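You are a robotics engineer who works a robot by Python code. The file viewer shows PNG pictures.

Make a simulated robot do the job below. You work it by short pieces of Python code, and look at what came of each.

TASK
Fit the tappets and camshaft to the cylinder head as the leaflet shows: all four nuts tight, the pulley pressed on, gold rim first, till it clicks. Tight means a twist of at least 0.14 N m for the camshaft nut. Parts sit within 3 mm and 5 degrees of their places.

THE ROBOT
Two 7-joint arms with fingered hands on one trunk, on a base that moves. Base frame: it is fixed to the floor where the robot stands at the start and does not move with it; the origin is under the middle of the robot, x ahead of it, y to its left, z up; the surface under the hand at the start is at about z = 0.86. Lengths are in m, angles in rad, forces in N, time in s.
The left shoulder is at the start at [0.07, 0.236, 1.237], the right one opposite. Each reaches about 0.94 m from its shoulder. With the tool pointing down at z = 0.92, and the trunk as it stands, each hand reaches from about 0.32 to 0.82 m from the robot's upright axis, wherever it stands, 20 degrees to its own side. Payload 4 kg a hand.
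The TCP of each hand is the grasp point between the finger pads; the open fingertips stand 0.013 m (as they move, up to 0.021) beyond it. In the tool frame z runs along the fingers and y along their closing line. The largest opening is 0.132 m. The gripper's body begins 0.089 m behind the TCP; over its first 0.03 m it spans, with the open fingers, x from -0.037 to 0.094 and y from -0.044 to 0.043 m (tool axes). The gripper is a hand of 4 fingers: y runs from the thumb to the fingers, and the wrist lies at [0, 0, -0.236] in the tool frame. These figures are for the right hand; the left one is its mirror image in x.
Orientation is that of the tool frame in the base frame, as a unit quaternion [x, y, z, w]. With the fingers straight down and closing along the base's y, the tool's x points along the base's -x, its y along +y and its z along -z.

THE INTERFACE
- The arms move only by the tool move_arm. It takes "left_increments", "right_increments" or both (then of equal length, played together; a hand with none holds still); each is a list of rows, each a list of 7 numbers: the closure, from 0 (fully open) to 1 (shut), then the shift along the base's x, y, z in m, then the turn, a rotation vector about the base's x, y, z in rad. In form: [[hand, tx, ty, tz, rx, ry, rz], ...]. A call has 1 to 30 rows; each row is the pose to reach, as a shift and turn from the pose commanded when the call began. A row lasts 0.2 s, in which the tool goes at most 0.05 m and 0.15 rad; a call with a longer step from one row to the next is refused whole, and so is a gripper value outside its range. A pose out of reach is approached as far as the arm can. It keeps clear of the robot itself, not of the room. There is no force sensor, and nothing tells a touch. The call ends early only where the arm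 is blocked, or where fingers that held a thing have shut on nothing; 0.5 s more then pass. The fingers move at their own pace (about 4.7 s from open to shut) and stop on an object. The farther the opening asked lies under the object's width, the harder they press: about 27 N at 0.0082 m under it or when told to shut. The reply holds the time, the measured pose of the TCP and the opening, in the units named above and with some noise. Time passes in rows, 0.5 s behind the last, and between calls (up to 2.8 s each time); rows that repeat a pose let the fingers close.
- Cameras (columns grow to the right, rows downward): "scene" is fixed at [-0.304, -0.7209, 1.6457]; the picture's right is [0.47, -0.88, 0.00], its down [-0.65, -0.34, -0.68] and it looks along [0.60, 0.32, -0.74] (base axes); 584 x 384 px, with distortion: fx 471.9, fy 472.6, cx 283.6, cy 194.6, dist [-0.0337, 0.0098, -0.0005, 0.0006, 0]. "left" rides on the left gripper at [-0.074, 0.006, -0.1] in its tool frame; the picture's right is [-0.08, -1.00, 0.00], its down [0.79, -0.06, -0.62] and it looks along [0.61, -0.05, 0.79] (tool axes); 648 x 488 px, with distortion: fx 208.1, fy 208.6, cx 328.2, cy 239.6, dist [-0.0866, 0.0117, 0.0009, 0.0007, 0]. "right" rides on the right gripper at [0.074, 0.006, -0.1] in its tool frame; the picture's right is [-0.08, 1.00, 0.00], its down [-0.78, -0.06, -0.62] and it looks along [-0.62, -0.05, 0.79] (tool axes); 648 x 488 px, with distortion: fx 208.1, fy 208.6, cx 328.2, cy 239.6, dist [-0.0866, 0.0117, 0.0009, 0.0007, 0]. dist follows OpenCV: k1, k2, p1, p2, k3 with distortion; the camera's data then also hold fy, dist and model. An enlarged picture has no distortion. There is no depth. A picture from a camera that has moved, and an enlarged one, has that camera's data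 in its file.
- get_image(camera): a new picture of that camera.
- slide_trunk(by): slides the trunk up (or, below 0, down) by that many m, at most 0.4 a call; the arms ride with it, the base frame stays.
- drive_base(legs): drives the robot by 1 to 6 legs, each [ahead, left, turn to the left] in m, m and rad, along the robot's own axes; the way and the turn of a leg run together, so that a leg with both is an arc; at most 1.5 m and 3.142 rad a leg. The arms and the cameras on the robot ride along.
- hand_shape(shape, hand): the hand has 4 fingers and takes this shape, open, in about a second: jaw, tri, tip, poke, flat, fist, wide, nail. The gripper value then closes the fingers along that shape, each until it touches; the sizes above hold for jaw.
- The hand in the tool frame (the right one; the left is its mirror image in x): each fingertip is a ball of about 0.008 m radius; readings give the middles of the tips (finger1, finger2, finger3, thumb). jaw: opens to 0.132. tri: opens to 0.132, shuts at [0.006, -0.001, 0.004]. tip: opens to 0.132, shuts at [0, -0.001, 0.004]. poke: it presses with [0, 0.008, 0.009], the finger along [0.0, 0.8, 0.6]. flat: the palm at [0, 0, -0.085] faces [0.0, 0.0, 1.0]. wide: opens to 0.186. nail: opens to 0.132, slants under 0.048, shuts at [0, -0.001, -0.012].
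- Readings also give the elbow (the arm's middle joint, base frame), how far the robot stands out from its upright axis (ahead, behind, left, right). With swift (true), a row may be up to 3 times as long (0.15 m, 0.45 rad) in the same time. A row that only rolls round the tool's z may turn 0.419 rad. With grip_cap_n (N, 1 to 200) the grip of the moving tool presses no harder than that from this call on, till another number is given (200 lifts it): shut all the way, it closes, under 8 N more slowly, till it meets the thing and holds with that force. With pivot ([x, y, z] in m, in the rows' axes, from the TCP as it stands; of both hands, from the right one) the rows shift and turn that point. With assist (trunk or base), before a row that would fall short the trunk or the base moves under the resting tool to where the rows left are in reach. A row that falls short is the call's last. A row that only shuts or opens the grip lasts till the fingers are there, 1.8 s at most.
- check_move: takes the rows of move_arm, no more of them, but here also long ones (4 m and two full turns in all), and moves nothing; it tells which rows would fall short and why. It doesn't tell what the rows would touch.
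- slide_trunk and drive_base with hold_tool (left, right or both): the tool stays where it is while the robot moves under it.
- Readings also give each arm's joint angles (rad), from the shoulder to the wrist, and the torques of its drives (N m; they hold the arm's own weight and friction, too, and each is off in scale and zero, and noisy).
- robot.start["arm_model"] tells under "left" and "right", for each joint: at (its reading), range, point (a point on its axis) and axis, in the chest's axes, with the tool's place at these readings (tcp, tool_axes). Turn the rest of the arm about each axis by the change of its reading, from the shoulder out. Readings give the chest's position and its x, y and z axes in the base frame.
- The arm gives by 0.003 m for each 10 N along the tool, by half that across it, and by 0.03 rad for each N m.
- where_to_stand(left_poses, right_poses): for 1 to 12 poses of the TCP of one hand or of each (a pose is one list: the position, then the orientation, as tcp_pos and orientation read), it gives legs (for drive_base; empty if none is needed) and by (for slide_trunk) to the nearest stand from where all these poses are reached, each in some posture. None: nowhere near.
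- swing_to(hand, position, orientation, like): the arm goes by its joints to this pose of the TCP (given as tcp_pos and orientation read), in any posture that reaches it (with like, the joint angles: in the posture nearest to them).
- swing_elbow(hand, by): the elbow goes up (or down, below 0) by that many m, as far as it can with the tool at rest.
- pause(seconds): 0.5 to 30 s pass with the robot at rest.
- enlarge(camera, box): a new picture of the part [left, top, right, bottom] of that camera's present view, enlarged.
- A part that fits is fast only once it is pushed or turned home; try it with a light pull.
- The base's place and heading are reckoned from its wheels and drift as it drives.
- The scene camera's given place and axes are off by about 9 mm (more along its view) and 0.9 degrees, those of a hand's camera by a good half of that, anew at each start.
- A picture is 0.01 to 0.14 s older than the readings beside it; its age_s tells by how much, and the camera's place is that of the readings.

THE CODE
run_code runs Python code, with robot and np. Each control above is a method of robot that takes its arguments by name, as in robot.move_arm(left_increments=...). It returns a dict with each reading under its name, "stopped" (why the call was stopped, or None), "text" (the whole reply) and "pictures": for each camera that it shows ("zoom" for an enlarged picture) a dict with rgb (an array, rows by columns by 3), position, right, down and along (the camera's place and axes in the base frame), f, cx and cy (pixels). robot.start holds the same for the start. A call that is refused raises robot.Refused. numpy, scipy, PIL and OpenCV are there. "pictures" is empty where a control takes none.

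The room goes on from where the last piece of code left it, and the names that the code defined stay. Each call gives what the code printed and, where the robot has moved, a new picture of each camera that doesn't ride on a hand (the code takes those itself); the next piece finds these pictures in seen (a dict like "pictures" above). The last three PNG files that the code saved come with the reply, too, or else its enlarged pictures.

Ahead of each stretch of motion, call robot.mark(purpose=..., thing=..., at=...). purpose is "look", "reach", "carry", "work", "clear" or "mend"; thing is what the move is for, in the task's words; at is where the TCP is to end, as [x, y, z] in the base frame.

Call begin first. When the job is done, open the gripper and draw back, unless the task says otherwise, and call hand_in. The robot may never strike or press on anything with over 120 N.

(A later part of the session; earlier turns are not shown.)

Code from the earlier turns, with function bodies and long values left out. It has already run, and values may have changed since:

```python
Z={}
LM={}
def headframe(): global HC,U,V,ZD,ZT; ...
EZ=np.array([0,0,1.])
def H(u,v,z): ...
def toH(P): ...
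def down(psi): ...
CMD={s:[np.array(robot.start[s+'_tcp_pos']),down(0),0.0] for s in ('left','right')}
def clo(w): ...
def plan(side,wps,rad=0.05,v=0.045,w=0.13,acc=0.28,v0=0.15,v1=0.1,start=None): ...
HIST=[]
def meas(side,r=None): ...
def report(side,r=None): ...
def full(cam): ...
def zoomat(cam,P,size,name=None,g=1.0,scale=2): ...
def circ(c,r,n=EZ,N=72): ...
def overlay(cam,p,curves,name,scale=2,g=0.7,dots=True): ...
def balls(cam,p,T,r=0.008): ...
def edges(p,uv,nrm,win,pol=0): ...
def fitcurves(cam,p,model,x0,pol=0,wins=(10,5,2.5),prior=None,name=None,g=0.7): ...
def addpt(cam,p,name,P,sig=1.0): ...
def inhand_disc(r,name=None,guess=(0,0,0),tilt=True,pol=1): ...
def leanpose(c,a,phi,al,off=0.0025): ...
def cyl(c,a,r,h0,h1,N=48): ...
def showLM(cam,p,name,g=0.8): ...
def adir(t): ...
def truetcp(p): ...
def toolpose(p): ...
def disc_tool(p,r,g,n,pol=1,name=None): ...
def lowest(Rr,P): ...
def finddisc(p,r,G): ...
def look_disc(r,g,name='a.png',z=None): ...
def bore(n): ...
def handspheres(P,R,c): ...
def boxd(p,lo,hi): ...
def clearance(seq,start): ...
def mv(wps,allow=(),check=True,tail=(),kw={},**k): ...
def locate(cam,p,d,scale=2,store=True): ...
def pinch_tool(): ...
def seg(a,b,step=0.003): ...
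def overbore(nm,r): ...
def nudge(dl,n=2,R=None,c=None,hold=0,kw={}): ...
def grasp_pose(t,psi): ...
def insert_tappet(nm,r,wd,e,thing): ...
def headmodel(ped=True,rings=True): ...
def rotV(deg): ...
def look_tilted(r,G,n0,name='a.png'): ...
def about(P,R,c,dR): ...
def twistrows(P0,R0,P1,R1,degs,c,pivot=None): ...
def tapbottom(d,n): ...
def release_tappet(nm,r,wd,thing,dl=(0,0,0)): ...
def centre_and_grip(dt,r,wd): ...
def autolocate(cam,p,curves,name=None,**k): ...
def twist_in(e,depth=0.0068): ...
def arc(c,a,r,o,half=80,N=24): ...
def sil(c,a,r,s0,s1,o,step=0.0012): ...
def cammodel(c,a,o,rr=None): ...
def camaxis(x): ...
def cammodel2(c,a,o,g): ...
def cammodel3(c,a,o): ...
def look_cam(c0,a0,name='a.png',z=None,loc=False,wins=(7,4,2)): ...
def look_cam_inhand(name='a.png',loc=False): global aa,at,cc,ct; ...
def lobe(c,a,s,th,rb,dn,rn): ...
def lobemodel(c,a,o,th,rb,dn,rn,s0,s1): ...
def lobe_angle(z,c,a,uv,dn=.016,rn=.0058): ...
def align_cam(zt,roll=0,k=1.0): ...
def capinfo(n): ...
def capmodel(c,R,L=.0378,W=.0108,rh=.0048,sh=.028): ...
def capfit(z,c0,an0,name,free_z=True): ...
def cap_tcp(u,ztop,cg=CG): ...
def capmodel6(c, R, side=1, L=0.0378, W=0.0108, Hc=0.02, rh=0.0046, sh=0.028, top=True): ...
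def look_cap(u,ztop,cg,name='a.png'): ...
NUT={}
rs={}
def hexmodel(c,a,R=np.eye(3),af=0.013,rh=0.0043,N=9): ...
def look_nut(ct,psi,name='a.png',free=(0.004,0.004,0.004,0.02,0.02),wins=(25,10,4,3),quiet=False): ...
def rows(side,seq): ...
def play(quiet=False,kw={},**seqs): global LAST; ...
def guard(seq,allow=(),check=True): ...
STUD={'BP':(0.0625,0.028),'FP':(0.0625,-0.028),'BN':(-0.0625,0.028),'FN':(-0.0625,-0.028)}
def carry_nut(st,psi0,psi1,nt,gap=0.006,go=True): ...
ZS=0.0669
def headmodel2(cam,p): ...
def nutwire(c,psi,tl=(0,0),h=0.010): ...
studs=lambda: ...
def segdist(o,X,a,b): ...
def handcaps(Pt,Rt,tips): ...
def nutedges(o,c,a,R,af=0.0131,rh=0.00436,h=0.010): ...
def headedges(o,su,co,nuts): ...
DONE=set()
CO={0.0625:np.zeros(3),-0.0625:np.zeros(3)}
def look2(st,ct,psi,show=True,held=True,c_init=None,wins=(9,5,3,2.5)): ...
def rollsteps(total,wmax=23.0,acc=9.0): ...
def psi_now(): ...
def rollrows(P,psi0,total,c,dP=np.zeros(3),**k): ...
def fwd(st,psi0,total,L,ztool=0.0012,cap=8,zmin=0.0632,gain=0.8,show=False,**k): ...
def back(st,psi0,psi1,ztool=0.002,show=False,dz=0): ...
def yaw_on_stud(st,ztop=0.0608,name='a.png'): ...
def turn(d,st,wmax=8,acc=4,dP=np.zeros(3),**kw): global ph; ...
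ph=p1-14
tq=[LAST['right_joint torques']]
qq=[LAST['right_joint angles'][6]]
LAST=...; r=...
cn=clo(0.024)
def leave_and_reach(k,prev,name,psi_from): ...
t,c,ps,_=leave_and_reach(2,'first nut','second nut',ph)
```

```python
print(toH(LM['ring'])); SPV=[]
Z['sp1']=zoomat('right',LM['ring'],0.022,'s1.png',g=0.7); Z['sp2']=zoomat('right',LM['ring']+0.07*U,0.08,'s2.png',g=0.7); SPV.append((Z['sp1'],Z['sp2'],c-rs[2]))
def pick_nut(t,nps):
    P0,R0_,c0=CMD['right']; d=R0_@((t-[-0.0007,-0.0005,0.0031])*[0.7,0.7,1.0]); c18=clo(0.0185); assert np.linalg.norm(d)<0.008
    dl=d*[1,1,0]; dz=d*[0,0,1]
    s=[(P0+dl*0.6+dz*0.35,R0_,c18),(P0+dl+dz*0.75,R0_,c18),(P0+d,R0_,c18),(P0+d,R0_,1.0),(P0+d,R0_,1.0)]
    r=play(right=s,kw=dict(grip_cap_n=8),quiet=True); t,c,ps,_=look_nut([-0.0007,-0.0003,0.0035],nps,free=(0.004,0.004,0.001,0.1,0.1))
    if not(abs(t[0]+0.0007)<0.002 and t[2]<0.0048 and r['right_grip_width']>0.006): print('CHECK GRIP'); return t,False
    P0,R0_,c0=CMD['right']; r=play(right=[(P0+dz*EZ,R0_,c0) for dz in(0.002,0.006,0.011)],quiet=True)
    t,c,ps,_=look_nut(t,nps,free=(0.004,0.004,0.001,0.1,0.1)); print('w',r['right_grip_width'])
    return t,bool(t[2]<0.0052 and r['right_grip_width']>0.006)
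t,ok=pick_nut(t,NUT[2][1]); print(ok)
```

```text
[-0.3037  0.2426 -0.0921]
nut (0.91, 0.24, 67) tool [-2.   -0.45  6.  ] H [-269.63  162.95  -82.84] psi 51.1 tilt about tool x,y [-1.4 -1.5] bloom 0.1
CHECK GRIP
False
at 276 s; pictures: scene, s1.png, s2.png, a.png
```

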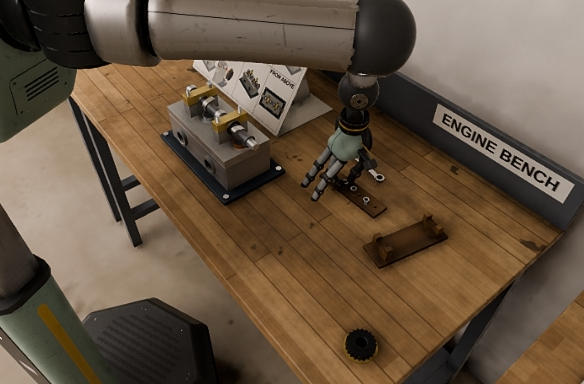

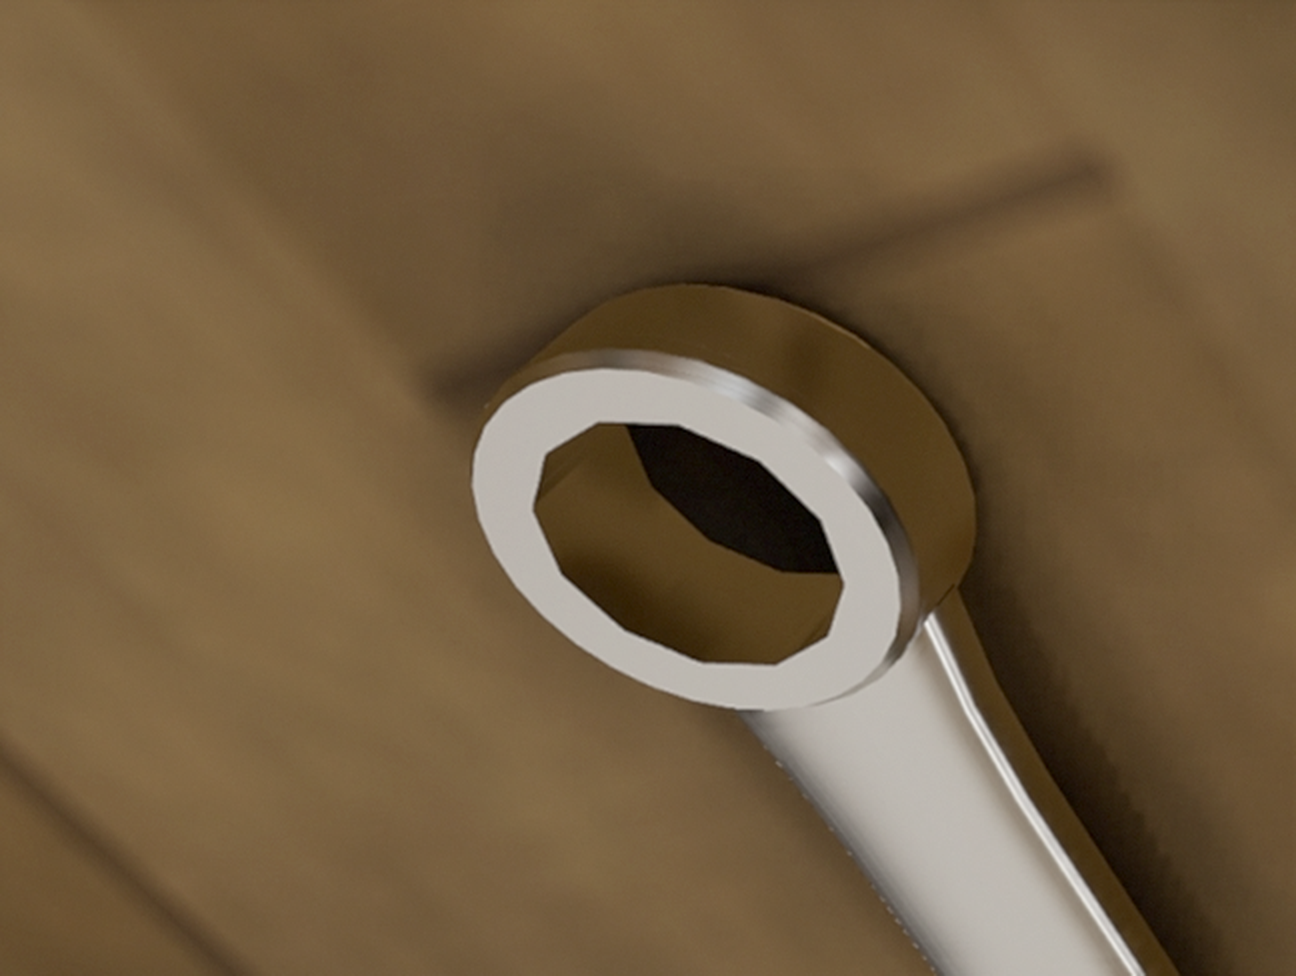

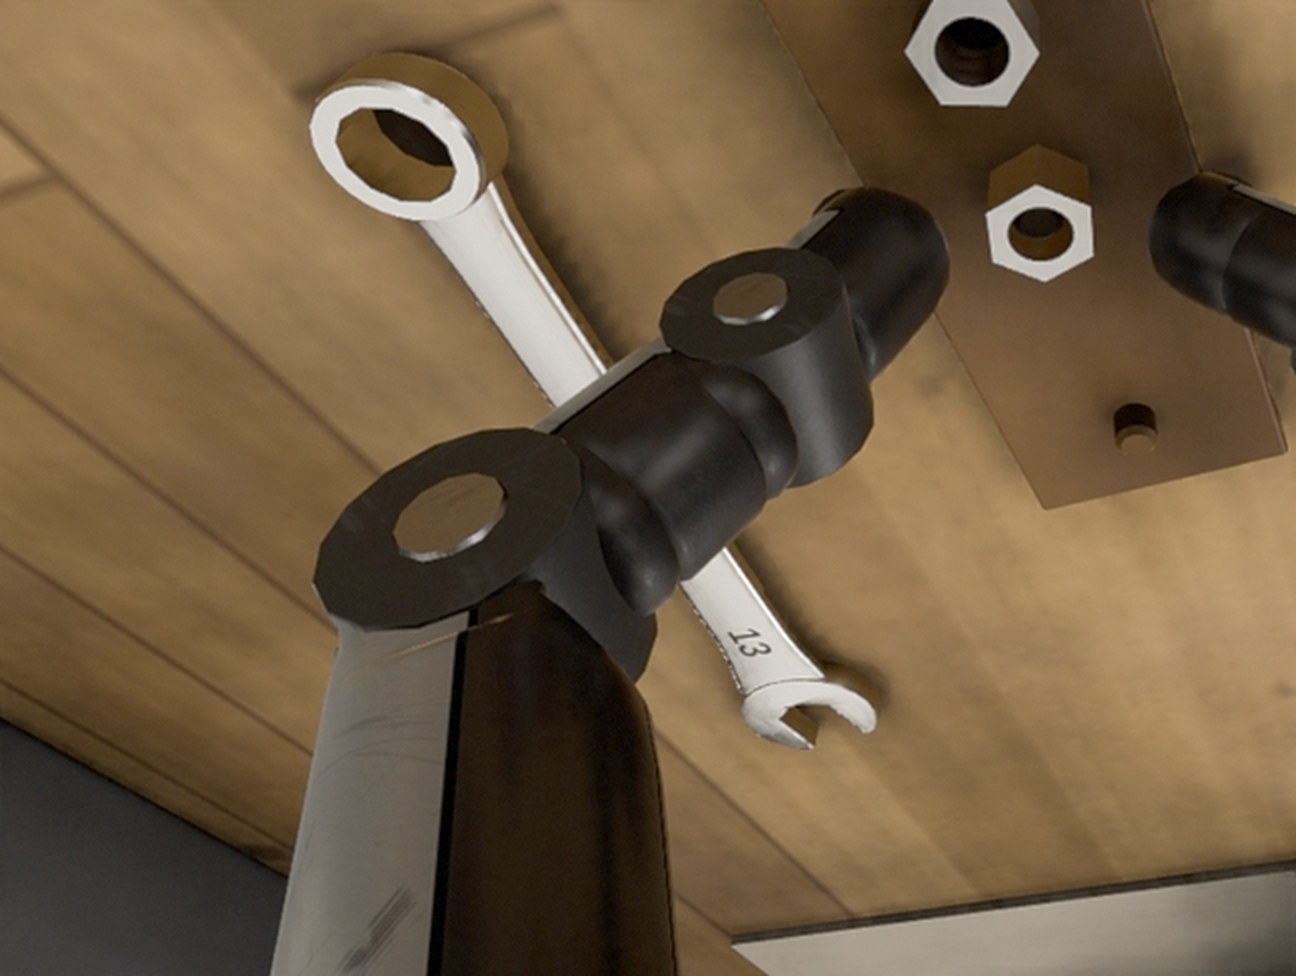

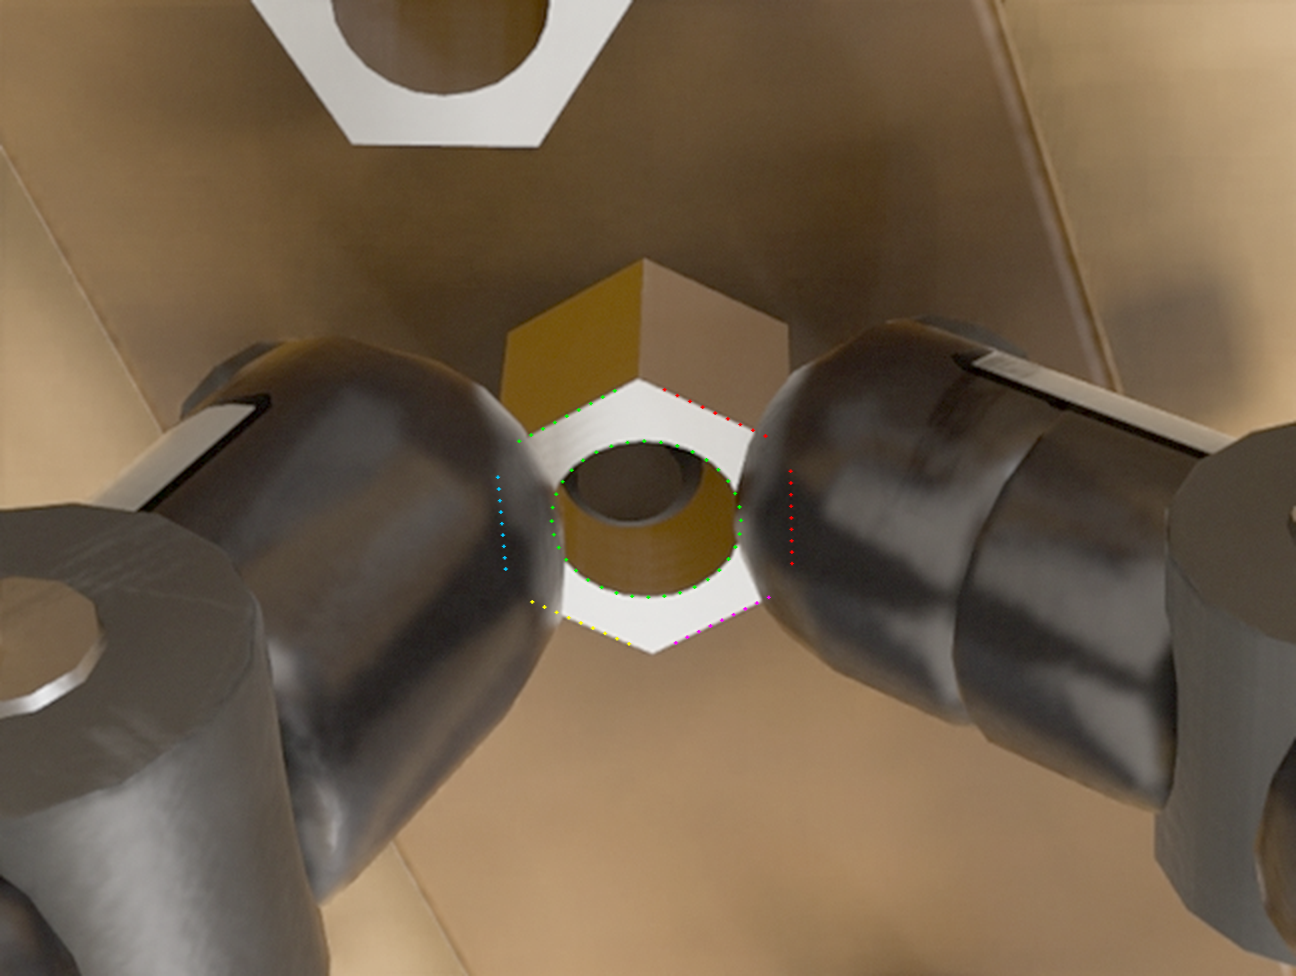

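```python
report('right'); print(HIST[-2][1]['right_tcp_pos'],HIST[-2][0]['right'][0],CMD['right'][0])
for h in HIST[-2:]: print(h[1]['right_joint angles'],h[1]['right_joint torques'],h[1]['chest position'])
full('scene'); Z['s']=zoomat('scene',rs[2]+[0,0,0.01],0.05,'s.png',g=0.6)
```

```text
right t 276.2 stopped None P [ 0.4391 -0.4714  0.885 ] err mm [-1.  -0.5 -0.4] rot err [0.0036 0.0063 0.0027] w 0.0093
  tips [[0.0234, 0.0888, -0.0016], [0.0006, 0.0119, 0.0052], [-0.0225, 0.091, -0.0025], [0.0, -0.013, 0.003]] 
  q [1.55, 1.211, -2.131, 1.655, -0.993, -0.049, -0.499] tq [13.21, 0.71, 6.09, -0.17, -0.02, 0.09, 0.02] chest [0.0035, 0.0, 1.374]
[0.4414, -0.4696, 0.8853] [ 0.4402 -0.4704  0.8888] [ 0.4401 -0.4709  0.8854]
[1.555, 1.211, -2.131, 1.656, -0.998, -0.049, -0.497] [13.56, 0.26, 6.44, -0.06, -0.02, 0.14, 0.04] [0.0036, 0.0, 1.374]
[1.55, 1.211, -2.131, 1.655, -0.993, -0.049, -0.499] [13.21, 0.71, 6.09, -0.17, -0.02, 0.09, 0.02] [0.0035, 0.0, 1.374]
at 276 s; pictures: s.png
```

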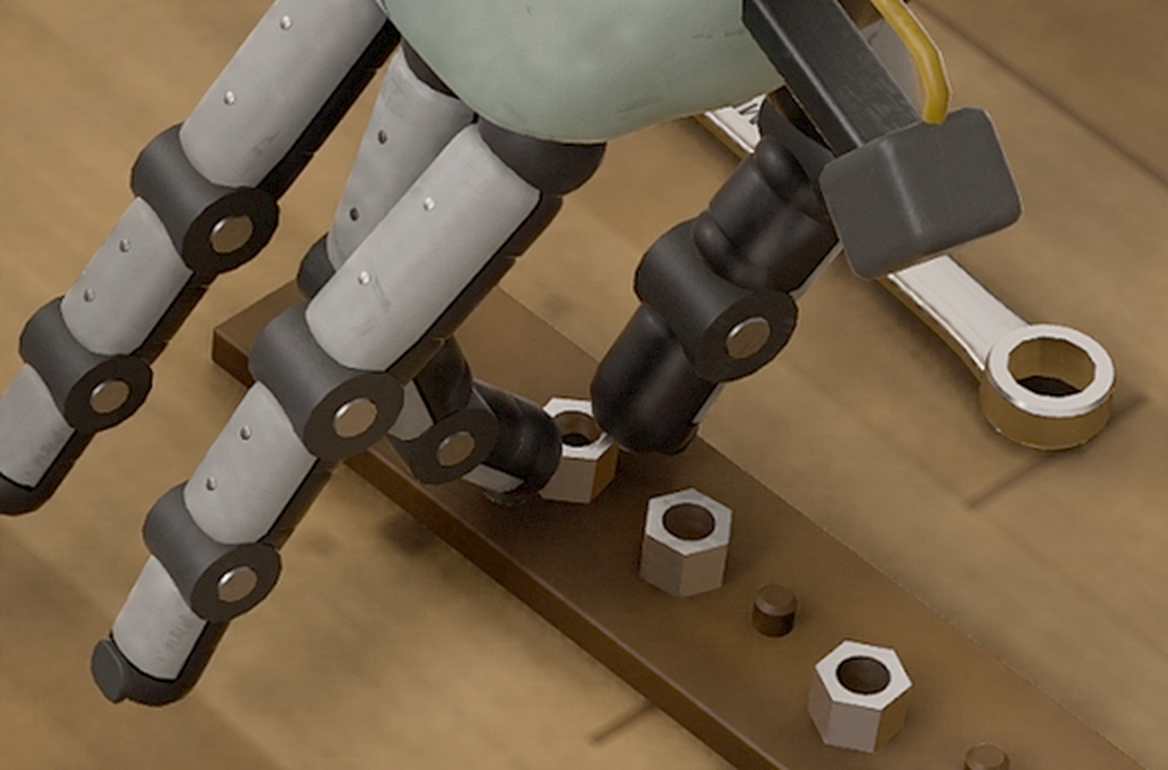

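```python
def pick_nut(t,nps):
    c18=clo(0.0185)
    for it in range(3):
        e=(t-[-0.0007,-0.0005,0.0031])
        if it and abs(e[0])<0.0013 and abs(e[1])<0.0016 and e[2]<0.0009: break
        P0,R0_,c0=CMD['right']; d=R0_@(e*[0.7,0.7,1.0]); assert np.linalg.norm(d)<0.008
        dl=d*[1,1,0]; dz=d*[0,0,1]
        s=([(P0,R0_,c18)] if c0>0.95 else [])+[(P0+dl*0.6+dz*0.4,R0_,c18),(P0+dl+dz*0.8,R0_,c18),(P0+d,R0_,c18)]
        r=play(right=s,kw=dict(grip_cap_n=8),quiet=True); t,c,ps,_=look_nut([-0.0007,-0.0005,0.0037],nps,free=(0.004,0.004,0.002,0.005,0.005))
    P0,R0_,c0=CMD['right']; r=play(right=[(P0,R0_,1.0)]*2,quiet=True); t,c,ps,_=look_nut(t*[1,0,1],nps,free=(0.004,0.004,0.0003,0.1,0.1))
    if not(abs(t[0]+0.0007)<0.002 and t[2]<0.0048 and r['right_grip_width']>0.006): print('CHECK GRIP'); return t,False
    P0,R0_,c0=CMD['right']; r=play(right=[(P0+dz*EZ,R0_,c0) for dz in(0.002,0.007,0.013)],quiet=True)
    t,c,ps,_=look_nut(t,nps,free=(0.004,0.004,0.0003,0.1,0.1)); print('w',r['right_grip_width'])
    return t,bool(t[2]<0.0052 and r['right_grip_width']>0.006)
t,ok=pick_nut(t,51.5); print(ok)
```

```text
nut (1.0, 0.21, 90) tool [-1.22  0.25  2.78] H [-269.55  164.04  -81.48] psi 50.9 tilt about tool x,y [ 0.  -0.1] bloom 0.11
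nut (0.87, 0.22, 82) tool [-1.27 -1.06  2.76] H [-269.93  163.85  -82.17] psi 52.7 tilt about tool x,y [-0.8 -0.6] bloom 0.1
nut (0.85, 0.17, 85) tool [-1.28 -0.88  3.01] H [-269.48  163.83  -71.46] psi 52.4 tilt about tool x,y [-0.  -0.5] bloom 0.1
w 0.0112
True
at 281 s; pictures: scene, a.png
```

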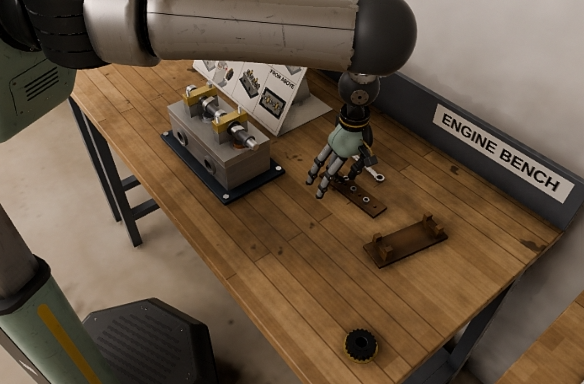

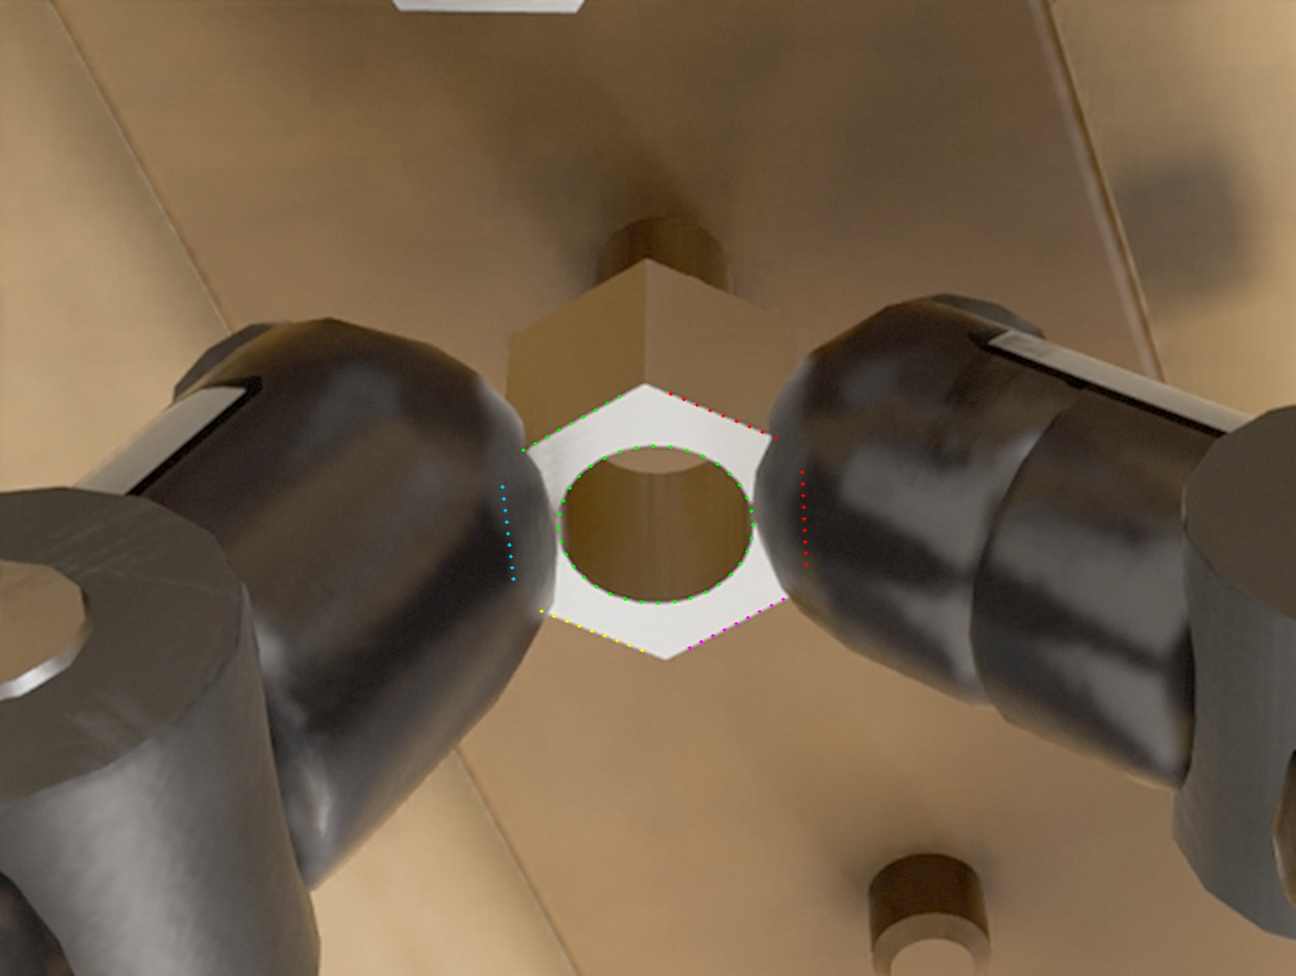

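```python
def carry_nut(st,psi0,psi1,nt,gap=0.005,go=True,over=0.018):
    su,sv=STUD[st]; R1=down(psi1); tgt=H(su,sv,0.0672+gap+0.010)-R1@nt-0.0008*U+0.001*EZ; P0=CMD['right'][0]; f=lambda a:down(psi0+(psi1-psi0)*a)
    top=tgt+[0,0,over]; mid=H(-0.18,0.11,0.085)
    L=np.cumsum([0,0.02,np.linalg.norm(mid-P0)-0.02,np.linalg.norm(top-mid)]); a=(L[2]-L[1])/(L[3]-L[1])
    s=plan('right',[(P0+[0,0,0.02],f(0.03),None),(mid,f(a),None),(top,f(0.97),None),(tgt,R1,None)],rad=[0.01,0.08,0.015],w=0.145,v=0.03,acc=0.3)
    if len(s)<30: s+=[s[-1]]
    guard(s)
    return play(right=s) if go else s
robot.mark(purpose='carry',thing='second nut',at=H(*STUD['FN'],0.068).tolist())
r=carry_nut('FN',psi_now(),213.5,t); ph=213.5
L1=look2('FN',t,213)
```

```text
rows 24 clear {'table': 0.024, 'head': 0.073, 'ped': 0.042, 'stud': 0.01, 'leaflet': 0.087}
right t 285.8 stopped None P [ 0.3486 -0.2057  1.0468] err mm [-1.2 -0.4 -1.7] rot err [-0.0006  0.0019 -0.0045] w 0.0111
  tips [[0.0225, 0.0778, 0.0038], [-0.0001, 0.0117, 0.0057], [-0.0229, 0.0789, 0.0047], [-0.0005, -0.0135, 0.0034]] 
  q [1.915, 0.826, -2.039, 2.452, -1.262, -0.012, -2.154] tq [14.26, -1.42, 5.57, -0.24, 0.12, -0.02, 0.05] chest [0.0041, -0.0002, 1.3757]
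inl 0.83 {'top': [-1.0, -0.04, 82.16], 'bot': [-0.76, -0.09, 72.16], 'tool': [-0.13, -0.77, 1.39], 'tcp': [-1.32, 0.67, 83.55]} psi 212.1 offs [ 0.16  0.45 -1.18 -0.56 -1.13 -0.54  0.85  0.09 -1.47]
at 286 s; pictures: scene, h.png, a.png, l.png
```

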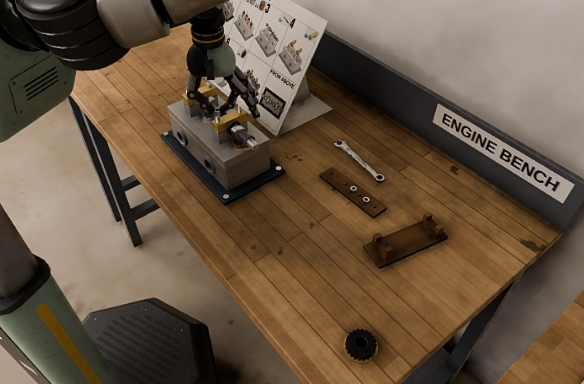

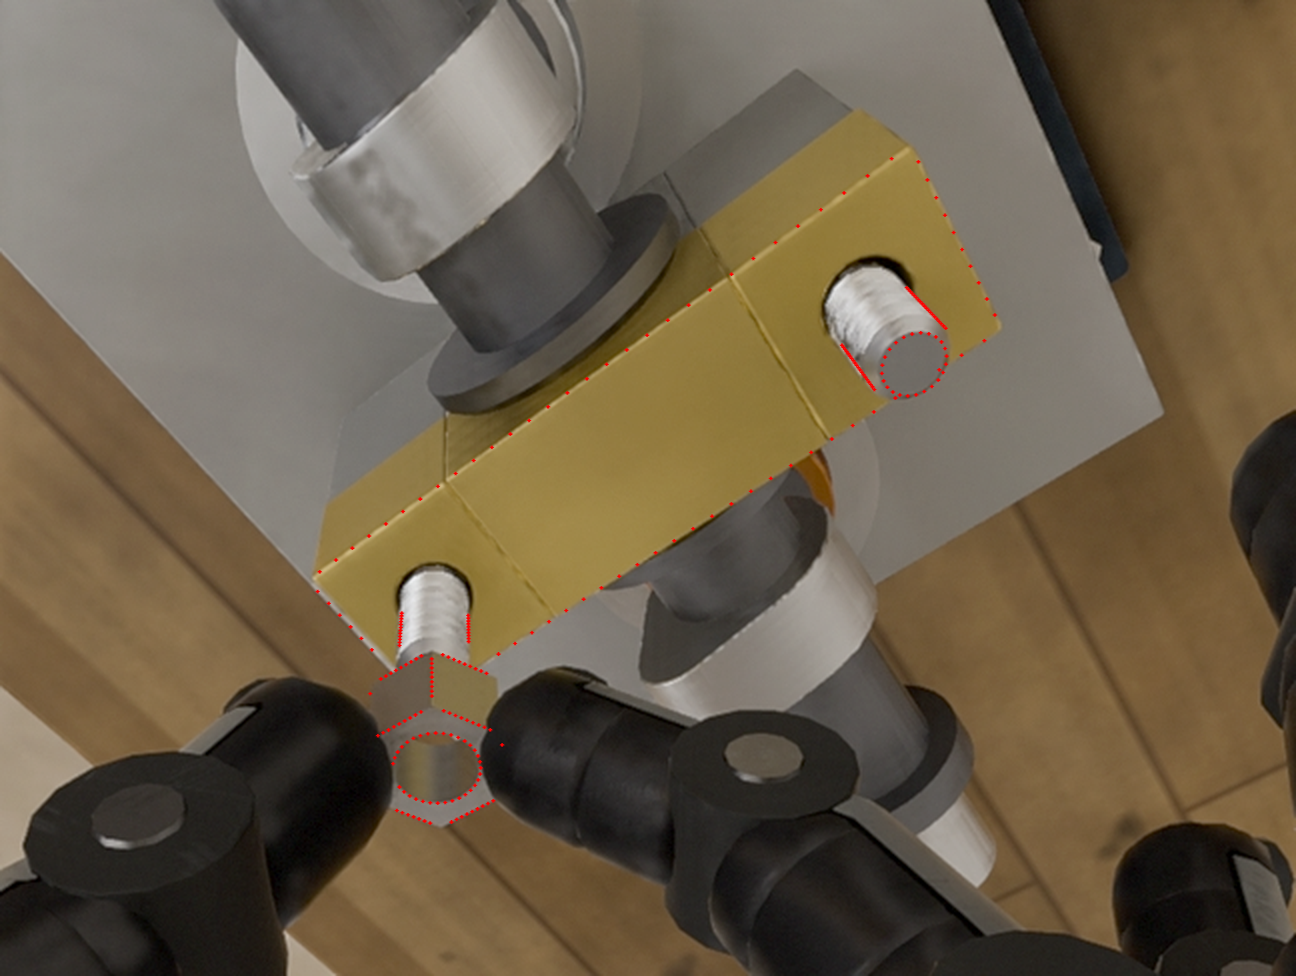

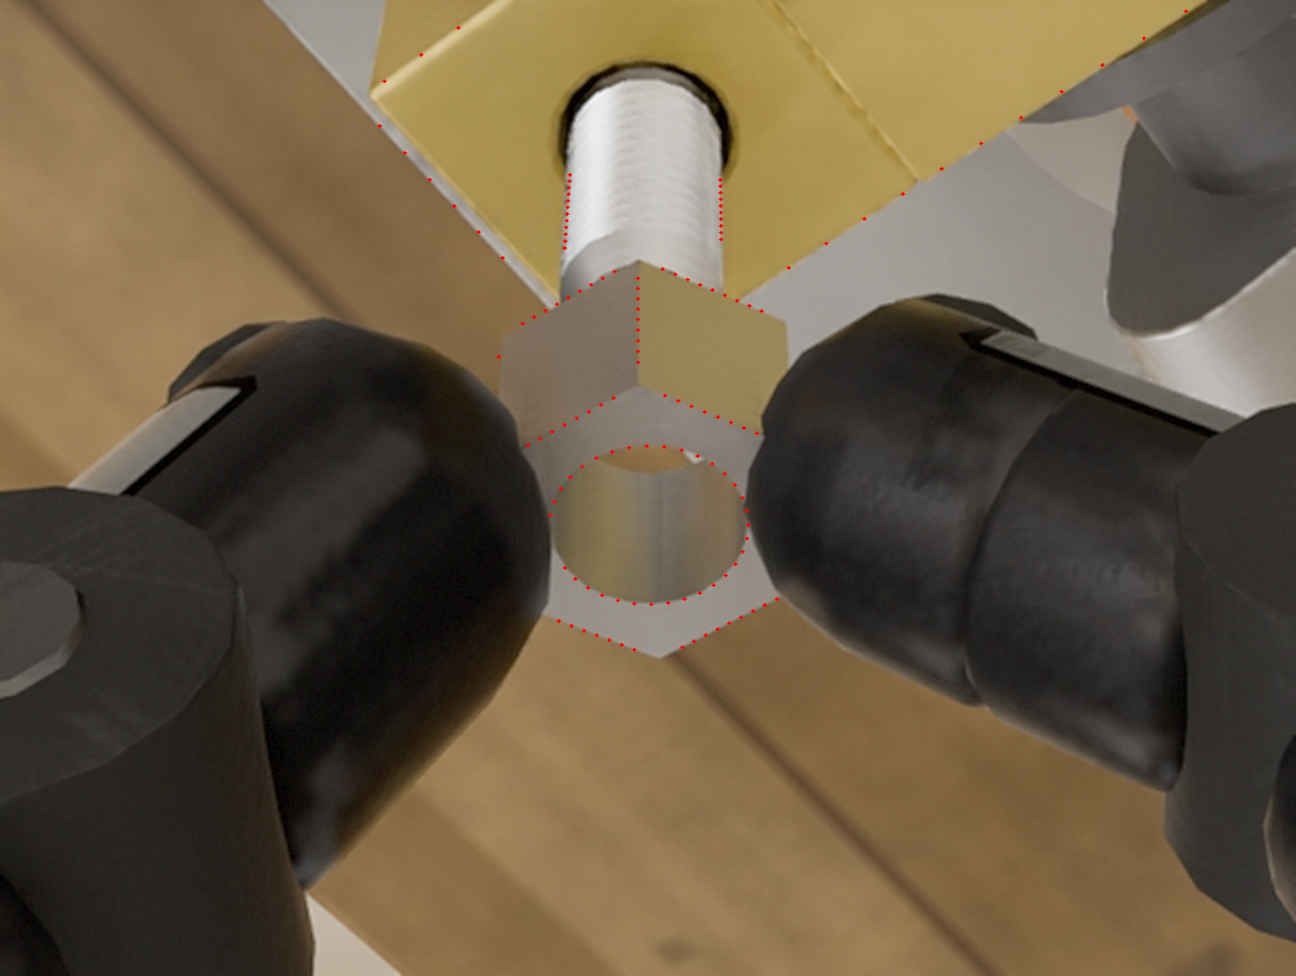

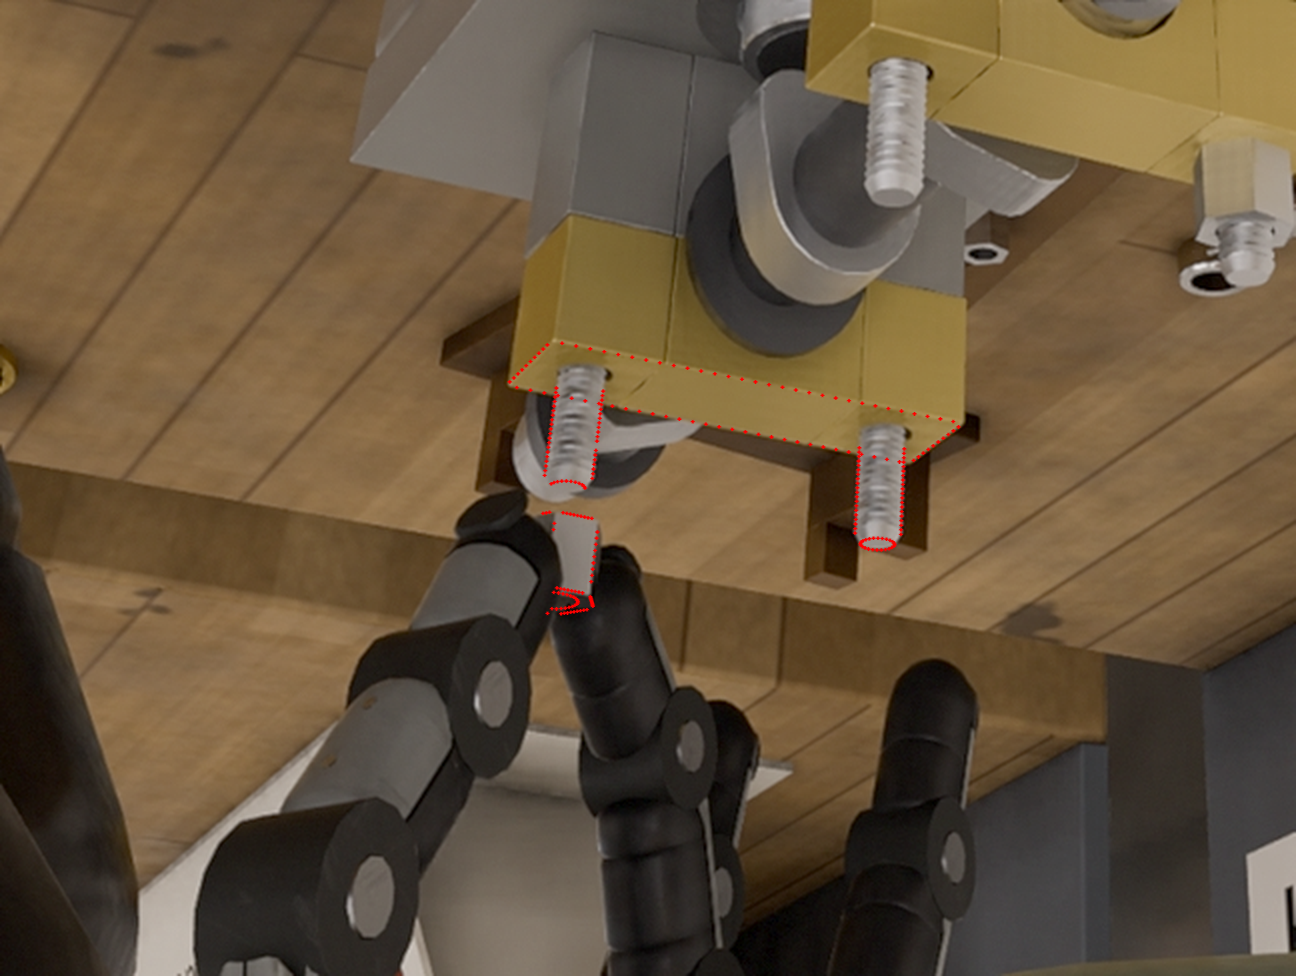

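```python
CO[-0.0625]=np.array([0.0005,0.0001,0])
def put_nut(st,L,t,psi):
    for it in range(2):
        if np.hypot(*L['bot'][:2])<0.0013 or L['bot'][2]<ZS+0.0012: break
        nudge(-0.8*(L['bot'][0]*U+L['bot'][1]*V)-max(0,L['bot'][2]-ZS-0.0025)*EZ,2,hold=1); L=look2(st,t,psi)
    if np.hypot(*L['bot'][:2])>0.0013: print('NOT CENTRED'); return L,False
    P0,R0_,c0=CMD['right']; cor=-0.7*(L['bot'][0]*U+L['bot'][1]*V); D=L['bot'][2]-0.0625; n=int(np.ceil(D/0.0018)); tz=L['tool'][2]
    play(right=[(P0+cor-EZ*D*(i+1)/n,R0_,c0) for i in range(n)],quiet=True); L=look2(st,t,psi)
    if L['bot'][2]>0.0655 or L['axis'][2]<0.99: print('NOT ENTERED'); return L,False
    P0,R0_,c0=CMD['right']; cor=-0.8*(L['top'][0]*U+L['top'][1]*V); D=L['bot'][2]-0.0530; n=int(np.ceil(D/0.002))
    r=play(right=[(P0+cor-EZ*D*(i+1)/n,R0_,c0) for i in range(n)]); L=look2(st,t,psi)
    return L,bool(abs(L['bot'][2]-0.0557)<0.0008)
L1,ok=put_nut('FN',L1,t,212.3); print(ok)
```

```text
inl 0.8 {'top': [-0.01, 0.94, 72.36], 'bot': [-0.16, 0.58, 62.37], 'tool': [-0.43, -0.83, 1.67], 'tcp': [-0.12, 1.88, 74.02]} psi 212.4 offs [ 0.19  0.37 -0.51 -0.52 -0.77 -0.34  0.66  0.37 -2.14]
right t 289.2 stopped None P [ 0.3492 -0.2055  1.0288] err mm [-0.2 -1.  -0.6] rot err [-0.0019 -0.0006 -0.0045] w 0.0105
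  tips [[0.0225, 0.0778, 0.0038], [0.0009, 0.0116, 0.0053], [-0.0229, 0.0789, 0.0047], [-0.0005, -0.0135, 0.0034]] 
  q [1.88, 0.806, -2.077, 2.429, -1.229, -0.07, -2.166] tq [12.69, -2.13, 4.66, -0.09, 0.61, 0.09, 0.0] chest [0.0038, 0.0002, 1.3759]
inl 0.71 {'top': [-0.08, 0.0, 65.64], 'bot': [0.03, 0.03, 55.64], 'tool': [-0.56, -0.23, 0.13], 'tcp': [0.26, 0.5, 65.77]} psi 213.0 offs [ 0.32 -0.05 -0.66 -0.63  0.14 -0.09  0.58  0.26 -2.76]
True
at 289 s; pictures: scene, h.png, a.png, l.png
```

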